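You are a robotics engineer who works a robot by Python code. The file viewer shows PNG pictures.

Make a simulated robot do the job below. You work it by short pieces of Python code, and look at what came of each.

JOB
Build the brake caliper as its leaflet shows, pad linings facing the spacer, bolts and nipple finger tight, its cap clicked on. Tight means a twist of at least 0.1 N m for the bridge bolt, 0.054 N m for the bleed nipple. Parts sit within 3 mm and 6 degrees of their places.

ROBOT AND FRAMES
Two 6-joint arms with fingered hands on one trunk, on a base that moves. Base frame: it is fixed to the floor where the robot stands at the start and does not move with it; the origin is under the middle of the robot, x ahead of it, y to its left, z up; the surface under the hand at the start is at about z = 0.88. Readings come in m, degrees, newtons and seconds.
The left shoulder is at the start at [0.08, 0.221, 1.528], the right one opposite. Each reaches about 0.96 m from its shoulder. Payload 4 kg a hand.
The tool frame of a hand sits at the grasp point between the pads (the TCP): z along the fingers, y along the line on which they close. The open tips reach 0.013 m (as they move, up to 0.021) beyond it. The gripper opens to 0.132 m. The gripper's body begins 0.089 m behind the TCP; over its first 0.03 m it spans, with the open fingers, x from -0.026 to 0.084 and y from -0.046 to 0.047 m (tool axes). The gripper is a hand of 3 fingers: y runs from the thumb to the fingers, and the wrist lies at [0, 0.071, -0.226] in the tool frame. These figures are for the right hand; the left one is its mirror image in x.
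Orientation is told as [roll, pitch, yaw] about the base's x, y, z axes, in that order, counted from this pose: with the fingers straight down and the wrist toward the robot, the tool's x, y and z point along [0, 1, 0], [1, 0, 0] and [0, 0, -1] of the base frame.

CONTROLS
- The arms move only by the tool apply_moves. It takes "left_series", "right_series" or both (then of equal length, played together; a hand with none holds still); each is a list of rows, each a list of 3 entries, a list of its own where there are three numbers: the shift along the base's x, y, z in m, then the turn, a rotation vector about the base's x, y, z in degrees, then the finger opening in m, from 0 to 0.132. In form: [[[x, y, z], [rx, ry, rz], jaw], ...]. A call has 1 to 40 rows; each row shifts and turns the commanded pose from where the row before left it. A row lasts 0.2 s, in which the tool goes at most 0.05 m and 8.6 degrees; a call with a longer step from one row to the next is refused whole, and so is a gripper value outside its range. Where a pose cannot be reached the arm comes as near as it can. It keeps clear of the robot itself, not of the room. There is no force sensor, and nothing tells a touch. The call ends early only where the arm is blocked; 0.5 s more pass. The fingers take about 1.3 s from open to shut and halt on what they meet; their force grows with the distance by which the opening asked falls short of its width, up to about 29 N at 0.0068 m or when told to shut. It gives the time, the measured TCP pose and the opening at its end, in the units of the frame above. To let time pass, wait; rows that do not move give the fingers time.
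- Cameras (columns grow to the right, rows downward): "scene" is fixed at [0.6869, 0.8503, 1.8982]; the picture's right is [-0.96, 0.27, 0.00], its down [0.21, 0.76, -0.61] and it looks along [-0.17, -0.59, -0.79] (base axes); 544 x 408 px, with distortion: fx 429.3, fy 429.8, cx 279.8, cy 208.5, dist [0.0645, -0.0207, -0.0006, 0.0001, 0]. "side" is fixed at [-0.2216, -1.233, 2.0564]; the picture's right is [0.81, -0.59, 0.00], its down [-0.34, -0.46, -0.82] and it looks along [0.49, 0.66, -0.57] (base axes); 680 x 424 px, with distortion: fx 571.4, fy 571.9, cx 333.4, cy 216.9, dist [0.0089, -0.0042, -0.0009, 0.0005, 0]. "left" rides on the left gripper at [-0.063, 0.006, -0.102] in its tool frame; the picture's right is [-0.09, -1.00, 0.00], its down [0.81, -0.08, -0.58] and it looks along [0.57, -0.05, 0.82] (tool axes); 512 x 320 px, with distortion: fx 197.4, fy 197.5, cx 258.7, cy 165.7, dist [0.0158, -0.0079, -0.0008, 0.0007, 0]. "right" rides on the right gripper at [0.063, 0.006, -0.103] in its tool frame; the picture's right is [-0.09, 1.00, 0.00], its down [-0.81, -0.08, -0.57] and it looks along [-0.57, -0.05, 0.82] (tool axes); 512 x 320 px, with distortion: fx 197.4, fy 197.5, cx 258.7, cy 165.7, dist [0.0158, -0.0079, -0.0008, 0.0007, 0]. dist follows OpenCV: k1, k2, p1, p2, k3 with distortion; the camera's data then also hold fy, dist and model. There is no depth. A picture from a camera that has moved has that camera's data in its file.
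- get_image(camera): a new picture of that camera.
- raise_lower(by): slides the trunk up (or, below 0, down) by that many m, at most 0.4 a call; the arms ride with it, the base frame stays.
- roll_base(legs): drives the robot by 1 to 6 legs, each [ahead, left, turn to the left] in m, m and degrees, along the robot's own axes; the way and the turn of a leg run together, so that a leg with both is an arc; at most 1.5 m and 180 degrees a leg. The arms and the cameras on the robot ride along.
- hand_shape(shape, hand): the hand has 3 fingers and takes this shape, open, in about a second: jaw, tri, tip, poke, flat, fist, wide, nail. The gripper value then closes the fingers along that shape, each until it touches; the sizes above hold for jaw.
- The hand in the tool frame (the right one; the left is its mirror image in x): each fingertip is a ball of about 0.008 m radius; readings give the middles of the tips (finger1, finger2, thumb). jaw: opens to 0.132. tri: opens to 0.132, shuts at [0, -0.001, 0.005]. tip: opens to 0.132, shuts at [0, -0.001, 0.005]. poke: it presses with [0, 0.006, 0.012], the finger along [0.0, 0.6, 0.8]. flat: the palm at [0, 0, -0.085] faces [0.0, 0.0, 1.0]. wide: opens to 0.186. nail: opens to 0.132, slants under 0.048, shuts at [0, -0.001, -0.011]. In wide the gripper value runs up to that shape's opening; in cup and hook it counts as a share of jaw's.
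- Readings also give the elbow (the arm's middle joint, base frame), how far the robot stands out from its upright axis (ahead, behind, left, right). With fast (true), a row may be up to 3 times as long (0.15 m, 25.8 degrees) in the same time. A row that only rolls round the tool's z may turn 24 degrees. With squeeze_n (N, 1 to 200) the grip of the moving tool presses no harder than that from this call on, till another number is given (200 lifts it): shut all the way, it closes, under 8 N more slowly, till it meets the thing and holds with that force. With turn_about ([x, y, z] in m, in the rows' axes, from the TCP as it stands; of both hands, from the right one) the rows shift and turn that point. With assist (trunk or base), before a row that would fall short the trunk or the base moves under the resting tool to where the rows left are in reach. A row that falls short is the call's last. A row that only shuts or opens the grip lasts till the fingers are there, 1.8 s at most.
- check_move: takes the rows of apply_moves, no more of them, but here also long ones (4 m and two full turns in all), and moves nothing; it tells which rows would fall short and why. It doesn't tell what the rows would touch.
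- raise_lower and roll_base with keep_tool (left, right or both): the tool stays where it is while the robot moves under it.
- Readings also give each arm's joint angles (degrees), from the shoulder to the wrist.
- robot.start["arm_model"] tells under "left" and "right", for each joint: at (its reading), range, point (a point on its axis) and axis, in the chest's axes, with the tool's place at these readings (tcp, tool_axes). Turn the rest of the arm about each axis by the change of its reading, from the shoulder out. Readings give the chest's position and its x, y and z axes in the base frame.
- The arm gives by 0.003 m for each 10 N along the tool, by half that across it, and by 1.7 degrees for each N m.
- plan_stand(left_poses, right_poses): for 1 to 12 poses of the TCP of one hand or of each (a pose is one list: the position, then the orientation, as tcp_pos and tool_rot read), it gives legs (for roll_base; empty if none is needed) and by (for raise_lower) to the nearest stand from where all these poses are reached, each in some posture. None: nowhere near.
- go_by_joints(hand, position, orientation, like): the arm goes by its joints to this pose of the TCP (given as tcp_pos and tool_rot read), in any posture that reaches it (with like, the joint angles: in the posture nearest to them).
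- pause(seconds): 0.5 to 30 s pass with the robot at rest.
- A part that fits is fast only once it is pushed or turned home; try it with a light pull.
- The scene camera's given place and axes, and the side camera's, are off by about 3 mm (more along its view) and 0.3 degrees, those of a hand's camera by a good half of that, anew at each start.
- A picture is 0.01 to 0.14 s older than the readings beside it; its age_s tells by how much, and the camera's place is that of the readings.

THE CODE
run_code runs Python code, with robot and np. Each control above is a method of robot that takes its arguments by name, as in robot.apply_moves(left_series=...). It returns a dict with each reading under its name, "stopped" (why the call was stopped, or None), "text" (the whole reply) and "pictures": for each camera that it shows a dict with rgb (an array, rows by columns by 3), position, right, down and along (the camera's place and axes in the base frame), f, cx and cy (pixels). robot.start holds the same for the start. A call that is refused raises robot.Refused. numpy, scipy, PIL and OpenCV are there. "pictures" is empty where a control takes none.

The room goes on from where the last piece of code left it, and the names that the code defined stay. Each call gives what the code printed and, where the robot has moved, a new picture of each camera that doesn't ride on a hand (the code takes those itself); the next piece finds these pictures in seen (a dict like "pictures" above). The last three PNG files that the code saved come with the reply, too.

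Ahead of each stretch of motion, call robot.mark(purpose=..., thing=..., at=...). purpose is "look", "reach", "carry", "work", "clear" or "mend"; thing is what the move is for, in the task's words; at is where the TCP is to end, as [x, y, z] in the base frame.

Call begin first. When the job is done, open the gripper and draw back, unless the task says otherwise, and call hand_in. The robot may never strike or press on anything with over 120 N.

Request:
begin()

```text
The code runs in /workdir/runs/start0.
time: 0.0
left_tcp_pos: [0.3099, 0.7183, 0.9955]
left_tool_rot: [-0.1, 0.0, 0.0]
left_opening: 0.1318
left_shape: jaw
left_fingertips: [[-0.0124, 0.0745, 0.0055], [0.0114, 0.0734, 0.0057], [-0.0003, -0.0744, 0.0045]]
left_joint angles: [59.0, 32.6, 0.0, 62.0, -36.7, -113.0, -68.1]
left_elbow: [0.2008, 0.4215, 1.2343]
right_tcp_pos: [0.6238, -0.0247, 0.9852]
right_tool_rot: [-0.1, 0.1, 0.0]
right_opening: 0.132
right_shape: jaw
right_fingertips: [[0.0126, 0.0741, 0.0049], [-0.012, 0.0737, 0.0041], [-0.0003, -0.0754, 0.0027]]
right_joint angles: [-17.6, 51.2, 0.0, 26.6, 12.5, -115.8, 19.1]
right_elbow: [0.3805, -0.1265, 1.3231]
trunk travel left (down, up): [-0.781, 0.059]
robot x, y, heading: [-0.0015, -0.0, -0.1]
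stands out: [0.758, 0.29, 0.77, 0.308]
chest position: [0.0037, 0.0031, 1.5287]
chest axes: [[1.0, 0.0, -0.0029], [0.0, 1.0, -0.0019], [0.0029, 0.0019, 1.0]]
at 0 s; pictures: scene, side
```

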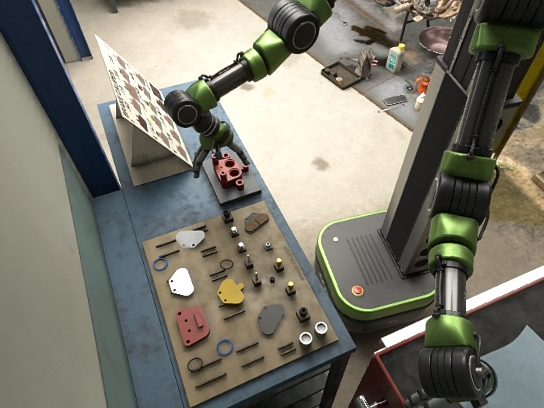

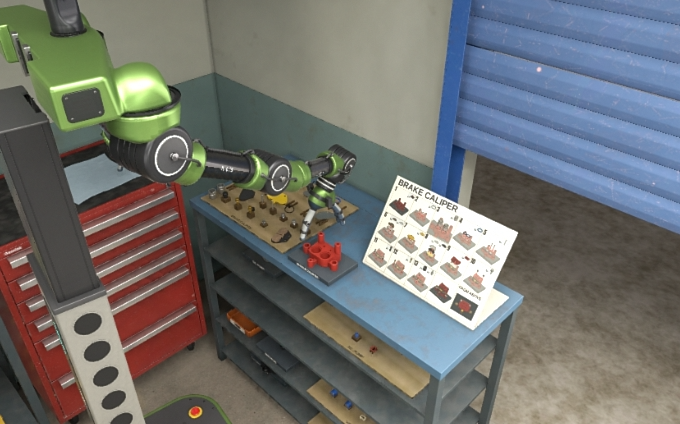

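```python
from PIL import Image
import cv2, json
print(robot.start.keys())
print(robot.start['arm_model'])
def save(p,name,scale=1,crop=None):
    im=Image.fromarray(p['rgb'] if isinstance(p,dict) else p)
    if crop: im=im.crop(crop)
    if scale!=1: im=im.resize((int(im.width*scale),int(im.height*scale)),Image.BICUBIC)
    im.save(name)
r=robot.get_image(camera='right'); pr=r['pictures']['right']
l=robot.get_image(camera='left'); pl=l['pictures']['left']
print({k:v for k,v in pr.items() if k!='rgb'})
save(pr,'r.png',2); save(pl,'l.png',2)
save(robot.start['pictures']['side'],'side.png',6,(350,165,530,340))
```

```text
dict_keys(['stopped', 'text', 'time', 'left_tcp_pos', 'left_tool_rot', 'left_opening', 'left_shape', 'left_fingertips', 'left_joint angles', 'left_elbow', 'right_tcp_pos', 'right_tool_rot', 'right_opening', 'right_shape', 'right_fingertips', 'right_joint angles', 'right_elbow', 'trunk travel left (down, up)', 'robot x, y, heading', 'stands out', 'chest position', 'chest axes', 'pictures', 'arm_model'])
{'left': {'at': [58.96, 32.61, 0.0, 62.05, -36.67, -113.04, -68.12], 'range': [[-107.0, 107.0], [-66.0, 124.0], [0.0, 0.0], [2.0, 147.0], [-164.0, 164.0], [-115.0, 115.0], [-172.0, 172.0]], 'point': [[0.0753, 0.2177, 0.1044], [0.0756, 0.2179, 0.0008], [0.1071, 0.27, -0.0938], [0.1971, 0.419, -0.2939], [0.2551, 0.5152, -0.3225], [0.3745, 0.7137, -0.3029], [0.3298, 0.7139, -0.3568]], 'axis': [[-0.0029, -0.0019, 1.0], [0.8568, -0.5157, 0.0015], [0.0, 0.0, 0.0], [0.8568, -0.5157, 0.0015], [-0.5138, -0.8538, -0.0843], [0.7139, -0.371, -0.5939], [0.6389, -0.002, 0.7693]], 'slides': [False, False, False, False, False, False, False], 'tcp': [0.305, 0.7143, -0.5289], 'tool_axes': [[-0.0002, 1.0, 0.0027], [1.0, 0.0001, 0.005], [0.005, 0.0027, -1.0]]}, 'right': {'at':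 [-17.59, 51.18, 0.0, 26.58, 12.46, -115.78, 19.13], 'range': [[-107.0, 107.0], [-66.0, 124.0], [0.0, 0.0], [2.0, 147.0], [-164.0, 164.0], [-115.0, 115.0], [-172.0, 172.0]], 'point': [[0.0753, -0.2239, 0.1035], [0.0756, -0.2237, -0.0001], [0.1593, -0.1971, -0.0703], [0.3774, -0.1279, -0.2045], [0.4718, -0.0979, -0.2645], [0.6886, -0.0291, -0.313], [0.6439, -0.029, -0.3669]], 'axis': [[0.0029, 0.0019, -1.0], [0.3021, -0.9533, -0.0009], [0.0, 0.0, 0.0], [0.3021, -0.9533, -0.0009], [0.9322, 0.2957, -0.2088], [0.252, -0.9442, -0.212], [-0.6394, 0.002, -0.7689]], 'slides': [False, False, False, False, False, False, False], 'tcp': [0.6189, -0.0285, -0.539], 'tool_axes': [[-0.0001, 1.0, 0.0026], [1.0, 0.0001, 0.0044], [0.0044, 0.0026, -1.0]]}}
{'position': array([0.6315, 0.0387, 1.0871]), 'right': array([ 0.9956, -0.0934, -0.0019]), 'down': array([-0.0755, -0.8154,  0.5741]), 'along': array([-0.0551, -0.5714, -0.8188]), 'f': 197.4, 'cx': 258.7, 'cy': 165.7, 'fy': 197.5, 'dist': array([ 0.0158, -0.0079, -0.0008,  0.0007,  0.    ]), 'model': 'radial', 'age_s': 0.017}
at 0 s; pictures: r.png, l.png, side.png
```

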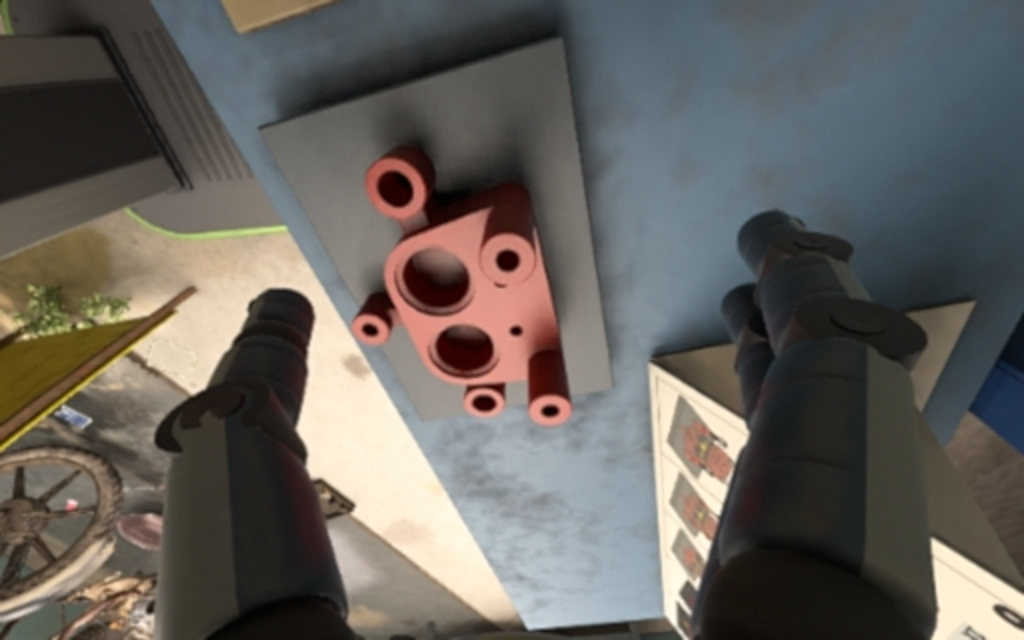

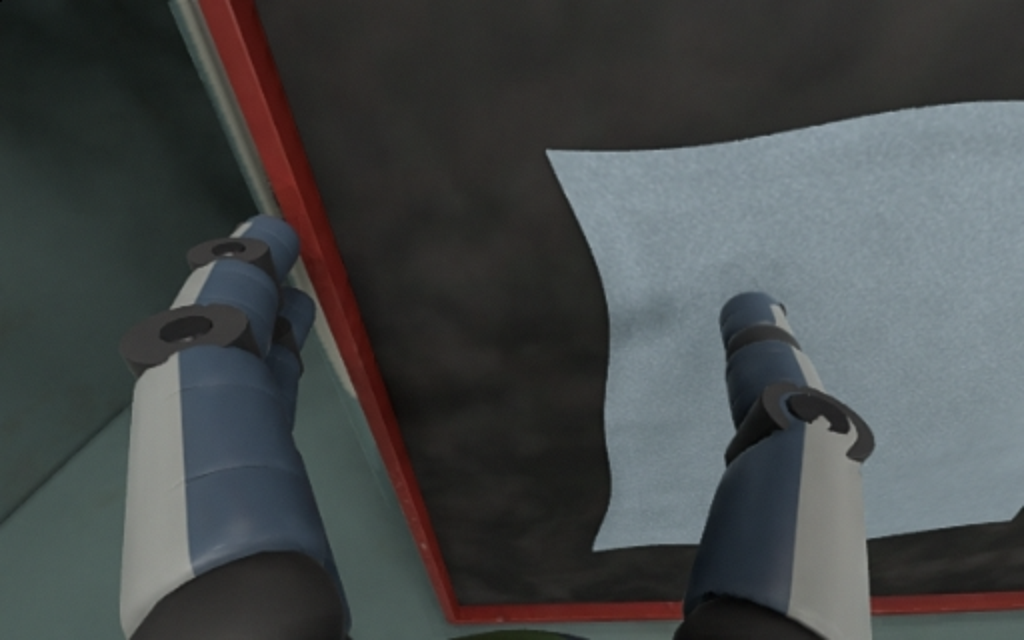

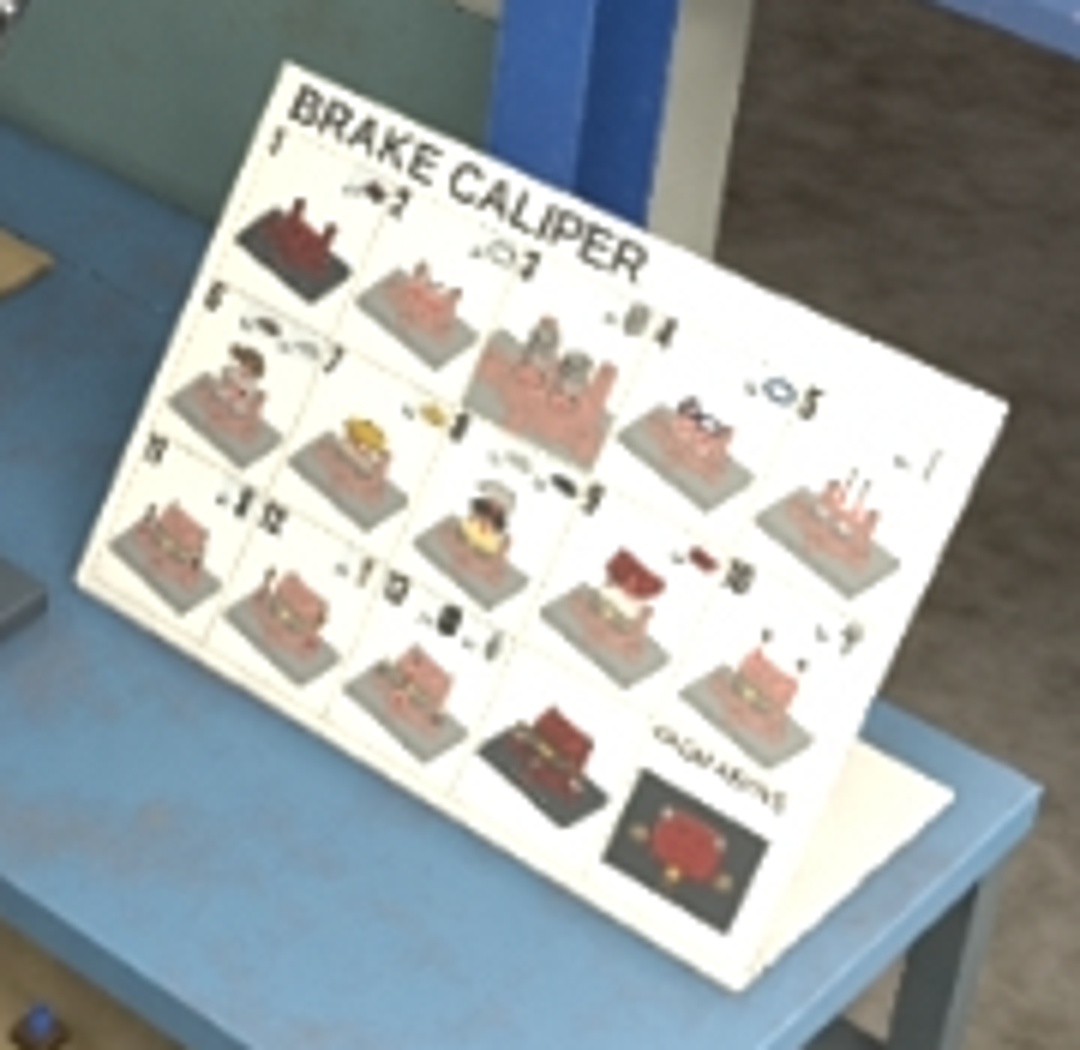

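```python
def avg(cam,n=8):
    ps=[robot.get_image(camera=cam)['pictures'][cam] for i in range(n)]
    p=dict(ps[-1]); p['rgb']=np.clip(np.mean([q['rgb'].astype(float) for q in ps],0)+.5,0,255).astype(np.uint8)
    return p
S0=avg('scene'); D0=avg('side')
print({k:v for k,v in S0.items() if k!='rgb'})
save(S0,'s1.png',5,(135,190,355,408))
save(S0,'s2.png',6,(85,25,275,215))
save(D0,'s3.png',7,(190,170,370,295))
```

```text
{'position': array([0.6869, 0.8503, 1.8982]), 'right': array([-0.963 ,  0.2695,  0.    ]), 'down': array([ 0.213 ,  0.7609, -0.6129]), 'along': array([-0.1652, -0.5902, -0.7902]), 'f': 429.3, 'cx': 279.8, 'cy': 208.5, 'fy': 429.8, 'dist': array([ 0.0645, -0.0207, -0.0006,  0.0001,  0.    ]), 'model': 'radial', 'age_s': 0.036}
at 0 s; pictures: s1.png, s2.png, s3.png
```

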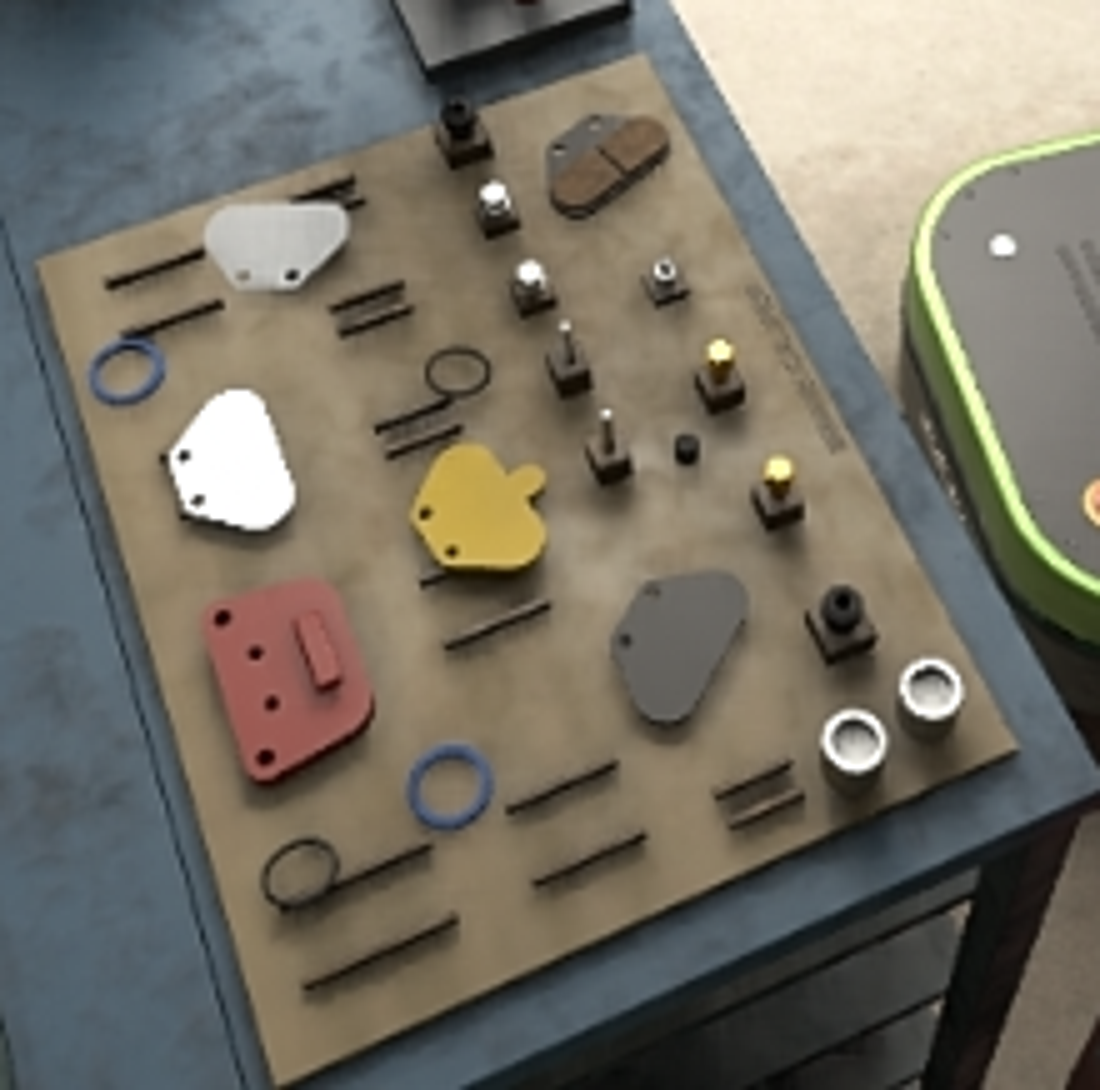

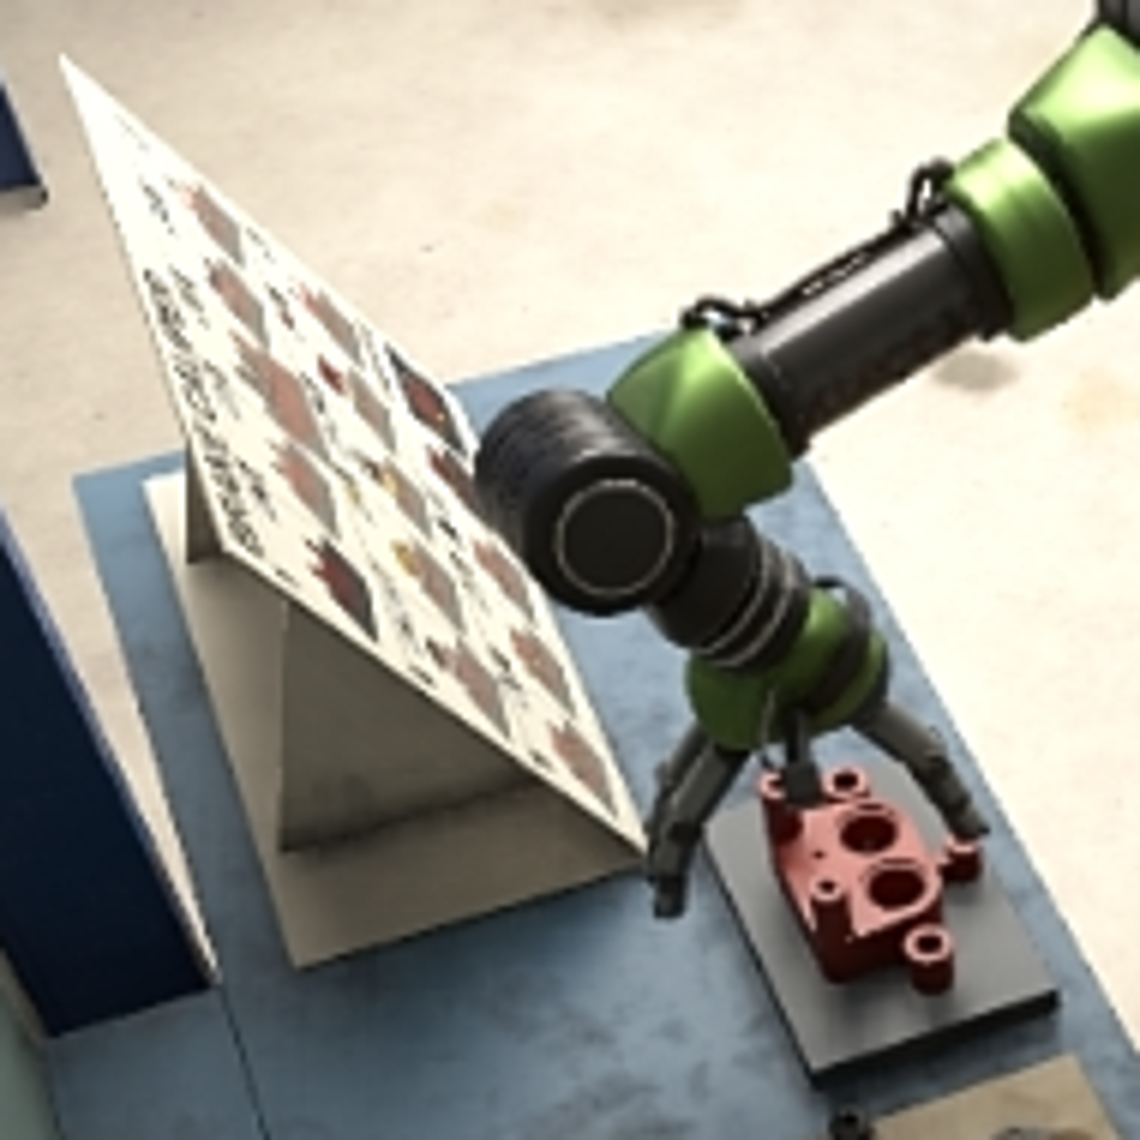

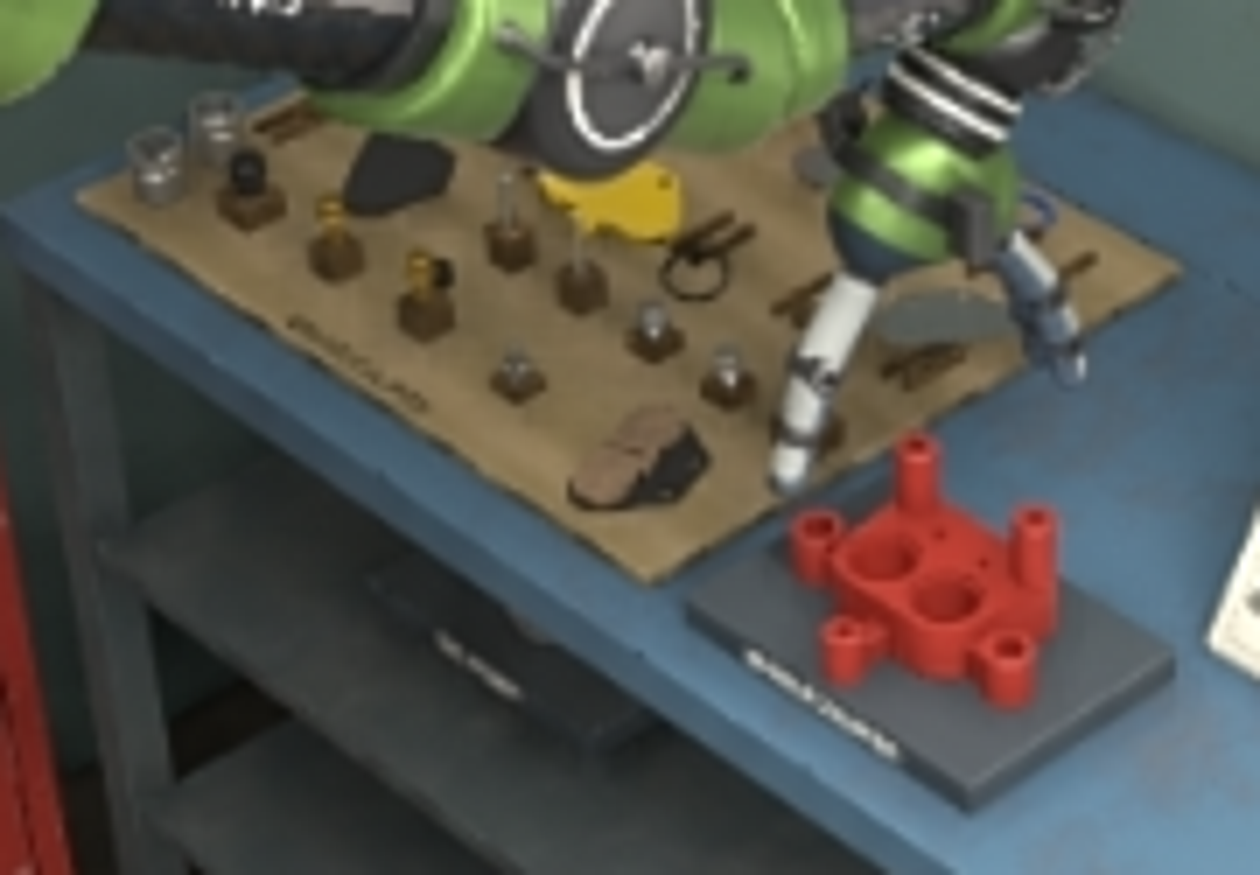

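```python
from scipy.spatial.transform import Rotation as Rot
from scipy.optimize import least_squares
def KD(p): return np.array([[p['f'],0,p['cx']],[0,p['fy'],p['cy']],[0,0,1.]]), np.array(p['dist'],float)
def RC(p):
    M=np.array([p['right'],p['down'],p['along']],float)
    U,_,Vt=np.linalg.svd(M); return U@Vt
def proj(p,X):
    X=np.atleast_2d(np.array(X,float)); K,d=KD(p)
    c=(X-np.array(p['position']))@RC(p).T
    x=c[:,0]/c[:,2]; y=c[:,1]/c[:,2]; r2=x*x+y*y
    k=1+d[0]*r2+d[1]*r2*r2+d[4]*r2**3
    xd=x*k+2*d[2]*x*y+d[3]*(r2+2*x*x); yd=y*k+d[2]*(r2+2*y*y)+2*d[3]*x*y
    return np.c_[K[0,0]*xd+K[0,2],K[1,1]*yd+K[1,2]]
def ray(p,uv):
    uv=np.atleast_2d(np.array(uv,float)); K,d=KD(p)
    n=cv2.undistortPoints(uv.reshape(-1,1,2),K,d).reshape(-1,2)
    v=np.c_[n,np.ones(len(n))]@RC(p)
    return v/np.linalg.norm(v,axis=1)[:,None]
def onz(p,uv,z):
    v=ray(p,uv); o=np.array(p['position']); t=(z-o[2])/v[:,2]
    return o+v*t[:,None]
def tri(obs):
    A=np.zeros((3,3)); b=np.zeros(3)
    for p,uv in obs:
        v=ray(p,uv)[0]; o=np.array(p['position']); M=np.eye(3)-np.outer(v,v); A+=M; b+=M@o
    X=np.linalg.solve(A,b)
    return X,[np.round(proj(p,X)[0]-np.array(uv),1) for p,uv in obs]
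def px(x,y,s,crop): return ((x+.5)/s-.5+crop[0],(y+.5)/s-.5+crop[1])
np.set_printoptions(precision=4,suppress=True,linewidth=160)
c1=(135,190);c2=(85,25);c3=(190,170);c4=(350,165)
print('leaf TL',tri([(S0,px(222,548,6,c2)),(D0,px(286,62,6,c4))]))
print('leaf TR',tri([(S0,px(62,54,6,c2)),(D0,px(1010,403,6,c4))]))
print('leaf BL',tri([(S0,px(648,858,6,c2)),(D0,px(76,580,6,c4)),(pr,px(650,362,2,(0,0)))]))
print('mat corner',tri([(S0,px(643,55,5,c1)),(D0,px(652,582,7,c3)),(pr,px(240,32,2,(0,0)))]))
print('mat corner',tri([(S0,px(1019,747,5,c1)),(D0,px(75,198,7,c3))]))
print('mat corner',tri([(S0,px(37,262,5,c1)),(D0,px(1184,267,7,c3))]))
print('post1',tri([(S0,px(828,887,6,c2)),(D0,px(918,443,7,c3)),(pr,px(507,260,2,(0,0)))]))
print('post2',tri([(S0,px(776,783,6,c2)),(D0,px(1037,517,7,c3)),(pr,px(550,409,2,(0,0)))]))
print('ear1',tri([(S0,px(929,943,6,c2)),(D0,px(819,524,7,c3)),(pr,px(394,187,2,(0,0)))]))
print('ear2',tri([(S0,px(846,780,6,c2)),(D0,px(1010,648,7,c3)),(pr,px(484,402,2,(0,0)))]))
print('nip',tri([(S0,px(964,853,6,c2)),(D0,px(844,632,7,c3)),(pr,px(371,328,2,(0,0)))]))
print('bore1',tri([(S0,px(897,886,6,c2)),(D0,px(882,556,7,c3)),(pr,px(435,279,2,(0,0)))]))
print('bore2',tri([(S0,px(868,831,6,c2)),(D0,px(945,596,7,c3)),(pr,px(464,349,2,(0,0)))]))
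print('plate',tri([(S0,px(1058,990,6,c2)),(D0,px(688,600,7,c3)),(pr,px(260,127,2,(0,0)))]))
```

```text
leaf TL (array([ 0.8461, -0.117 ,  1.1474]), [array([0.3, 0.1]), array([ 0.2, -0.1])])
leaf TR (array([ 0.9027, -0.5339,  1.1494]), [array([-0.4, -0.2]), array([-0.3,  0.3])])
leaf BL (array([ 0.7008, -0.1368,  0.8861]), [array([0., 1.]), array([ 0.2, -0.3]), array([-1.1,  2. ])])
mat corner (array([0.5173, 0.0539, 0.8854]), [array([-0.4,  0.8]), array([-0.1, -0.3]), array([-1.1,  3.6])])
mat corner (array([0.4449, 0.5146, 0.886 ]), [array([0.8, 0.1]), array([ 0.5, -0. ])])
mat corner (array([0.878 , 0.1069, 0.8895]), [array([-0.1, -0. ]), array([-0.1,  0.1])])
post1 (array([ 0.62  , -0.0192,  0.9645]), [array([-0.7,  0.7]), array([-0.1, -0.1]), array([-3.1,  3. ])])
post2 (array([ 0.6314, -0.0954,  0.9631]), [array([-0.5,  1.2]), array([-0.1,  0. ]), array([-2. ,  3.8])])
ear1 (array([ 0.5759, -0.0019,  0.9273]), [array([-0.6,  1. ]), array([-0. , -0.2]), array([-2.6,  3.7])])
ear2 (array([ 0.5939, -0.1258,  0.9255]), [array([-0.7,  1.2]), array([-0.1,  0.1]), array([-1.9,  3.2])])
nip (array([ 0.5439, -0.068 ,  0.9203]), [array([-0.7, -0. ]), array([-0.2,  0.2]), array([-1.7, -0.1])])
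bore1 (array([ 0.5838, -0.0418,  0.9297]), [array([-0.6,  1. ]), array([ 0. , -0.1]), array([-2.7,  3. ])])
bore2 (array([ 0.59  , -0.0828,  0.9297]), [array([-0.5,  1.1]), array([ 0.1, -0. ]), array([-2.3,  3.1])])
plate (array([0.5159, 0.0202, 0.897 ]), [array([-0.5,  1. ]), array([-0.3, -0.3]), array([-1.1,  4.1])])
at 0 s; pictures: none, as the robot has not moved
```

```python
AM=robot.start['arm_model']
R0=np.array([[0,1,0],[1,0,0],[0,0,-1.]]).T
def rpy2R(rpy): return Rot.from_euler('xyz',rpy,degrees=True).as_matrix()@R0
def R2rpy(R): return Rot.from_matrix(R@R0.T).as_euler('xyz',degrees=True)
ST=dict(robot.start)
def fk(side,q,st=None,allp=False):
    st=st or ST
    m=AM[side]; R=np.eye(3); t=np.zeros(3); pts=[]
    for i in range(7):
        a=np.array(m['axis'][i]); p=np.array(m['point'][i])
        pts.append(R@p+t)
        if np.linalg.norm(a)<.5: continue
        Ri=Rot.from_rotvec(a/np.linalg.norm(a)*np.radians(q[i]-m['at'][i])).as_matrix()
        t=t+R@(p-Ri@p); R=R@Ri
    C=np.array(st['chest axes']).T; c=np.array(st['chest position'])
    P=C@(R@np.array(m['tcp'])+t)+c; Rt=C@R@np.array(m['tool_axes']).T
    if allp: return P,Rt,np.array([C@x+c for x in pts])
    return P,Rt
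IDX=[0,1,3,4,5,6]
def ik(side,P,R,q0,st=None):
    rg=np.array(AM[side]['range'])[IDX]
    def f(x):
        q=np.zeros(7); q[IDX]=x; p,r=fk(side,q,st)
        return np.r_[(p-P)*10,Rot.from_matrix(r@R.T).as_rotvec()]
    x0=np.clip(np.array(q0,float)[IDX],rg[:,0]+.01,rg[:,1]-.01)
    s=least_squares(f,x0,bounds=(rg[:,0],rg[:,1]),x_scale=50,max_nfev=60)
    q=np.zeros(7); q[IDX]=s.x
    return q,np.linalg.norm(s.fun)
for s in ['left','right']:
    P,R=fk(s,ST[s+'_joint angles']); print(P,R2rpy(R))
import copy
def shifted(dx=0,dy=0,dz=0):
    st=dict(ST); st['chest position']=np.array(ST['chest position'])+[dx,dy,dz]; return st
for side in ['left','right']:
  for dz in [0,-0.15]:
    for P in [(0.59,-0.06,0.94),(0.52,0.2,0.9),(0.8,0.15,0.9),(0.76,0.5,0.9),(0.48,0.5,0.9)]:
        out=[]
        for sg in [1,-1]:
            q=np.array(ST[side+'_joint angles']); 
            for yaw in range(0,sg*271,sg*30):
                q,e=ik(side,np.array(P),rpy2R([0,0,yaw]),q,shifted(dz=dz))
                if e<0.01: out.append(yaw)
        print(side,dz,P,sorted(set(out)))
```

```text
[0.3066 0.7165 0.9972] [ 0.0512 -0.0787  0.0425]
[ 0.6212 -0.0261  0.9883] [ 0.1037 -0.0934  0.0344]
left 0 (0.59, -0.06, 0.94) [-90, 30]
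left 0 (0.52, 0.2, 0.9) [-270, -150, -120, -90, -60, 60, 90, 120, 150, 270]
left 0 (0.8, 0.15, 0.9) []
left 0 (0.76, 0.5, 0.9) []
left 0 (0.48, 0.5, 0.9) [-270, -240, -120, -90, -60, -30, 0, 90, 120, 150, 180, 210]
left -0.15 (0.59, -0.06, 0.94) [-180, -150, -120, 60, 90, 120, 240]
left -0.15 (0.52, 0.2, 0.9) [-270, -150, -120, -90, 90, 120, 150, 270]
left -0.15 (0.8, 0.15, 0.9) []
left -0.15 (0.76, 0.5, 0.9) [180]
left -0.15 (0.48, 0.5, 0.9) [-240, -120, -90, -60, 120, 150, 180]
right 0 (0.59, -0.06, 0.94) [-270, -240, -150, -120, -90, -60, -30, 60, 90, 120, 150, 180, 270]
right 0 (0.52, 0.2, 0.9) [-60, 150]
right 0 (0.8, 0.15, 0.9) []
right 0 (0.76, 0.5, 0.9) []
right 0 (0.48, 0.5, 0.9) []
right -0.15 (0.59, -0.06, 0.94) []
right -0.15 (0.52, 0.2, 0.9) [-240, -120, -90, -60, -30, 60]
right -0.15 (0.8, 0.15, 0.9) []
right -0.15 (0.76, 0.5, 0.9) []
right -0.15 (0.48, 0.5, 0.9) []
at 0 s; pictures: none, as the robot has not moved
```

```python
def unit(v): v=np.array(v,float); return v/np.linalg.norm(v)
def rotv(a,deg): return Rot.from_rotvec(unit(a)*np.radians(deg)).as_matrix()
def sang(a,u,v):
    u=u-a*(u@a); v=v-a*(v@a); return np.degrees(np.arctan2(a@np.cross(u,v),u@v))
def wrap(x): return (np.array(x)+180)%360-180
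def ika(side,P,R,st=None):
    st=st or ST; m=AM[side]
    C=np.array(st['chest axes']).T; c=np.array(st['chest position'])
    Pc=C.T@(np.array(P)-c); Rc=C.T@R
    T0=np.array(m['tool_axes']).T; pt=np.array(m['point']); ax=[unit(a) if np.linalg.norm(a)>.5 else None for a in m['axis']]; at=np.array(m['at'])
    W0=pt[5]; G=Rc@T0.T; W=Pc+G@(W0-np.array(m['tcp']))
    d1=sang(ax[0],W0-pt[0],W-pt[0]); R1=rotv(ax[0],d1); Wp=pt[0]+R1.T@(W-pt[0])
    u=pt[1]-pt[3]; v=W0-pt[3]; D=np.linalg.norm(Wp-pt[1]); lu=np.linalg.norm(u); lv=np.linalg.norm(v)
    cs=(lu*lu+lv*lv-D*D)/(2*lu*lv)
    if abs(cs)>1: return []
    a0=sang(ax[3],u,v); sols=[]
    for sg in [1,-1]:
        d4=wrap(sg*np.degrees(np.arccos(cs))-a0); R4=rotv(ax[3],d4); W1=pt[3]+R4@v
        d2=sang(ax[1],W1-pt[1],Wp-pt[1]); R2=rotv(ax[1],d2)
        H=(R1@R2@R4).T@G; t=H@ax[6]
        b=np.degrees(np.arccos(np.clip(ax[4]@t,-1,1))); b0=sang(ax[5],ax[4],ax[6])
        for s2 in [1,-1]:
            d6=wrap(s2*b-b0); R6=rotv(ax[5],d6); d5=sang(ax[4],R6@ax[6],t); R5=rotv(ax[4],d5)
            R7=(R5@R6).T@H; d7=sang(ax[6],ax[5],R7@ax[5])
            q=wrap(at+np.array([d1,d2,0,d4,d5,d6,d7])); rg=np.array(m['range'])
            mg=np.minimum(q-rg[:,0],rg[:,1]-q)[IDX].min()
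            sols.append((mg,q))
    return sorted(sols,key=lambda s:-s[0])
print(ika('right',ST['right_tcp_pos'],rpy2R(ST['right_tool_rot'])))
print(ika('left',ST['left_tcp_pos'],rpy2R(ST['left_tool_rot'])))
def table(side,pts,st,yaws=range(-180,180,30)):
    print(' '*26,*['%5d'%y for y in yaws])
    for P in pts:
        o=[]
        for yaw in yaws:
            s=ika(side,P,rpy2R([0,0,yaw]),st); o.append('%5d'%s[0][0] if s and s[0][0]>0 else '    .')
        print('%-26s'%str(P),*o)
pts=[(0.59,-0.06,0.94),(0.59,-0.06,1.02),(0.52,0.2,0.9),(0.82,0.17,0.9),(0.77,0.45,0.9),(0.48,0.5,0.9)]
for side in ['left','right']:
  for dx,dy,dz in [(0,0,0),(0,0,-0.1),(0,0,-0.2),(0.1,0,-0.1)]:
    print(side,dx,dy,dz); table(side,pts,shifted(dx,dy,dz))
```

```text
[(np.float64(4.75024815293483), array([ -17.6883,   60.5691,    0.    ,    6.7502,   11.6498, -105.758 ,   16.9767])), (np.float64(3.7484148972937987), array([ -17.6883,   55.4454,    0.    ,   17.4868,   12.0362, -111.2516,   18.1916])), (np.float64(-3.9616199757792856), array([ -17.6883,   55.4454,    0.    ,   17.4868, -167.9616,  111.2487, -161.8055])), (np.float64(-4.348293821237689), array([ -17.6883,   60.5691,    0.    ,    6.7502, -168.3483,  105.7552, -163.0206]))]
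[(np.float64(2.4533665672460216), array([  58.8141,   33.3855,    0.    ,   60.3743,  -36.484 , -112.5466,  -67.5428])), (np.float64(2.450910840222548), array([ 58.8141,  33.3855,   0.    ,  60.3743, 143.5191, 112.5491, 112.4559])), (np.float64(-38.148548206407156), array([ 58.8141,  79.3116,   0.    , -36.1485, 144.4233,  70.7096, 141.5839])), (np.float64(-38.148548206407156), array([ 58.8141,  79.3116,   0.    , -36.1485, -35.5819, -70.7072, -38.4118]))]
left 0 0 0
                            -180  -150  -120   -90   -60   -30     0    30    60    90   120   150
(0.59, -0.06, 0.94)           31    42    27    19     .     .     .    13    26    40    34     .
(0.59, -0.06, 1.02)           25    31    15     2     .     .     .     1    14    30    28     .
(0.52, 0.2, 0.9)               .    37    36    18     3     .     .     .     5    21    39    30
(0.82, 0.17, 0.9)              .     .     .     .     .     .     .     .     .     .     .     .
(0.77, 0.45, 0.9)              .     .     .     .     .     .     .     .     .     .     .     .
(0.48, 0.5, 0.9)              39     .    27    42    25    10     0     .     .     6    19    37
left 0 0 -0.1
                            -180  -150  -120   -90   -60   -30     0    30    60    90   120   150
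(0.59, -0.06, 0.94)           24    28    13     .     .     .     .     .    12    27    26     .
(0.59, -0.06, 1.02)           20    19     4     .     .     .     .     .     3    18    22     .
(0.52, 0.2, 0.9)               .    29    23     5     .     .     .     .     .     8    26    23
(0.82, 0.17, 0.9)              .     .     .     .     .     .     .     .     .     .     .     .
(0.77, 0.45, 0.9)              .     .     .     .     .     .     .     .     .     .     .     .
(0.48, 0.5, 0.9)              31     .    21    29    12     .     .     .     .     .     6    23
left 0 0 -0.2
                            -180  -150  -120   -90   -60   -30     0    30    60    90   120   150
(0.59, -0.06, 0.94)           19    17     2     .     .     .     .     .     1    16    21     .
(0.59, -0.06, 1.02)           15     8     .     .     .     .     .     .     .     7    17     .
(0.52, 0.2, 0.9)               .    22    10     .     .     .     .     .     .     .    12    17
(0.82, 0.17, 0.9)              .    25     .     .     .     .     .     .     .     .     .    27
(0.77, 0.45, 0.9)             15     7    33     .     .     .     .     .     .     .     .    27
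(0.48, 0.5, 0.9)              24     .    16    16     1     .     .     .     .     .     .    11
left 0.1 0 -0.1
                            -180  -150  -120   -90   -60   -30     0    30    60    90   120   150
(0.59, -0.06, 0.94)           28    19     3     .     .     .     .     .     7    24    19     .
(0.59, -0.06, 1.02)           22    10     .     .     .     .     .     .     .    14    15     .
(0.52, 0.2, 0.9)               .    25    19     1     .     .     .     .     .     5    24    24
(0.82, 0.17, 0.9)              .    36    38    18     .     .     .     .     .    30    42    25
(0.77, 0.45, 0.9)             19     3    40    34    24     .     .     .     .     .    29    43
(0.48, 0.5, 0.9)              33     7    12    30    13     .     .     .     .     .     .    15
right 0 0 0
                            -180  -150  -120   -90   -60   -30     0    30    60    90   120   150
(0.59, -0.06, 0.94)           15     9    45    30    14     3     .     .     1    12    27    44
(0.59, -0.06, 1.02)           12     6    35    20     3     .     .     .     .     1    17    33
(0.52, 0.2, 0.9)              43    14    18    42    16     .     .     .     .     .     .    21
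(0.82, 0.17, 0.9)              .     .     .     .     .     .     .     .     .     .     .     .
(0.77, 0.45, 0.9)              .     .     .     .     .     .     .     .     .     .     .     .
(0.48, 0.5, 0.9)               .     .     .     .     .     .     .     .     .     .     .     .
right 0 0 -0.1
                            -180  -150  -120   -90   -60   -30     0    30    60    90   120   150
(0.59, -0.06, 0.94)           11     6    32    17     1     .     .     .     .     .    15    30
(0.59, -0.06, 1.02)            8     4    22     8     .     .     .     .     .     .     6    20
(0.52, 0.2, 0.9)              43     9    12    42    27    14     .     .     .     .    15    29
(0.82, 0.17, 0.9)              .     .     .     .     .     .     .     .     .     .     .     .
(0.77, 0.45, 0.9)              .     .     .     .     .     .     .     .     .     .     .     .
(0.48, 0.5, 0.9)               .     .     .     .     .     .     .     .     .     .     .     .
right 0 0 -0.2
                            -180  -150  -120   -90   -60   -30     0    30    60    90   120   150
(0.59, -0.06, 0.94)            8     3    19     6     .     .     .     .     .     .     4    17
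(0.59, -0.06, 1.02)            5     1    10     .     .     .     .     .     .     .     .     8
(0.52, 0.2, 0.9)              30     6     9    29    15     1     .     .     .     .     2    16
(0.82, 0.17, 0.9)              .     .     .     .     .     .     .     .     .     .     .     .
(0.77, 0.45, 0.9)              .     .     .     .     .     .     .     .     .     .     .     .
(0.48, 0.5, 0.9)               .     .     .     .     .     .     .     .     .     .     .     .
right 0.1 0 -0.1
                            -180  -150  -120   -90   -60   -30     0    30    60    90   120   150
(0.59, -0.06, 0.94)           15     1    30    14     .     .     .     .     .     .     7    24
(0.59, -0.06, 1.02)           11     .    18     4     .     .     .     .     .     .     .    13
(0.52, 0.2, 0.9)              34    17     3    36    25     8     .     .     .     .     2    18
(0.82, 0.17, 0.9)              .     .     .     .     .     .     .     .     .     .     .     .
(0.77, 0.45, 0.9)              .     .     .     .     .     .     .     .     .     .     .     .
(0.48, 0.5, 0.9)               .     .     .     .     .     .     .     .     .     .     .     .
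at 0 s; pictures: none, as the robot has not moved
```

```python
E,res=tri([(S0,(358,290.5)),(D0,(196,411.5))]); print('estop',E,res)
for uv in [(316,250),(322,275),(332,300),(350,318),(380,318),(420,306),(330,222),(360,213)]:
    print(uv,onz(S0,uv,E[2]-0.025))
print('bench edge',onz(S0,[(355,348),(268,190),(218,102),(98,104),(226,408)],0.884))
print('cabinet',onz(S0,[(374,352),(544,283),(420,408)],0.9))
names=dict(pad1=(607,165,.89),shim1=(277,243,.888),shim2=(233,460,.892),spacer=(480,510,.89),pad2=(680,648,.892),bridge=(290,680,.892),
 seal1=(457,372,.886),seal2=(301,873,.886),boot1=(127,372,.887),boot2=(450,786,.887),pist1=(930,690,.91),pist2=(853,741,.91),
 pin1=(566,326,.935),pin2=(607,414,.935),bolt1=(493,197,.915),bolt2=(531,274,.915),bush1=(457,110,.915),bush2=(843,600,.915),gp1=(720,351,.93),gp2=(779,470,.93),nip=(664,268,.91),cap=(686,444,.895))
RP={k:onz(S0,px(v[0],v[1],5,c1),v[2])[0] for k,v in names.items()}
for k in RP: print(k,RP[k])
save(S0,'a.png',2); save(D0,'b.png',2)
```

```text
estop [0.1489 0.1325 0.2602] [array([-0.8, -0.1]), array([-0.9,  0.1])]
(316, 250) [[ 0.2448 -0.1172  0.2352]]
(322, 275) [[0.2607 0.0116 0.2352]]
(332, 300) [[0.2592 0.1345 0.2352]]
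(350, 318) [[0.2158 0.2285 0.2352]]
(380, 318) [[0.0985 0.2606 0.2352]]
(420, 306) [[-0.0817  0.2555  0.2352]]
(330, 222) [[ 0.1301 -0.2486  0.2352]]
(360, 213) [[-0.028  -0.2603  0.2352]]
bench edge [[ 0.4159  0.544   0.884 ]
 [ 0.4905  0.0133  0.884 ]
 [ 0.5603 -0.445   0.884 ]
 [ 0.9801 -0.5451  0.884 ]
 [ 0.7358  0.5901  0.884 ]]
cabinet [[ 0.3812  0.569   0.9   ]
 [-0.1044  0.5169  0.9   ]
 [ 0.3351  0.7043  0.9   ]]
pad1 [0.5565 0.1284 0.89  ]
shim1 [0.748  0.1295 0.888 ]
shim2 [0.7893 0.2616 0.892 ]
spacer [0.6713 0.3239 0.89  ]
pad2 [0.5913 0.4247 0.892 ]
bridge [0.7782 0.3887 0.892 ]
seal1 [0.6668 0.2379 0.886 ]
seal2 [0.7872 0.4795 0.886 ]
boot1 [0.8375 0.1901 0.887 ]
boot2 [0.7134 0.4592 0.887 ]
pist1 [0.4834 0.4847 0.91  ]
pist2 [0.5264 0.4985 0.91  ]
pin1 [0.6075 0.2558 0.935 ]
pin2 [0.5992 0.3123 0.935 ]
bolt1 [0.6262 0.1505 0.915 ]
bolt2 [0.6168 0.2062 0.915 ]
bush1 [0.6336 0.085  0.915 ]
bush2 [0.5105 0.4322 0.915 ]
gp1 [0.5331 0.2893 0.93  ]
gp2 [0.5231 0.3637 0.93  ]
nip [0.5454 0.2188 0.91  ]
cap [0.5598 0.3185 0.895 ]
at 0 s; pictures: a.png, b.png
```

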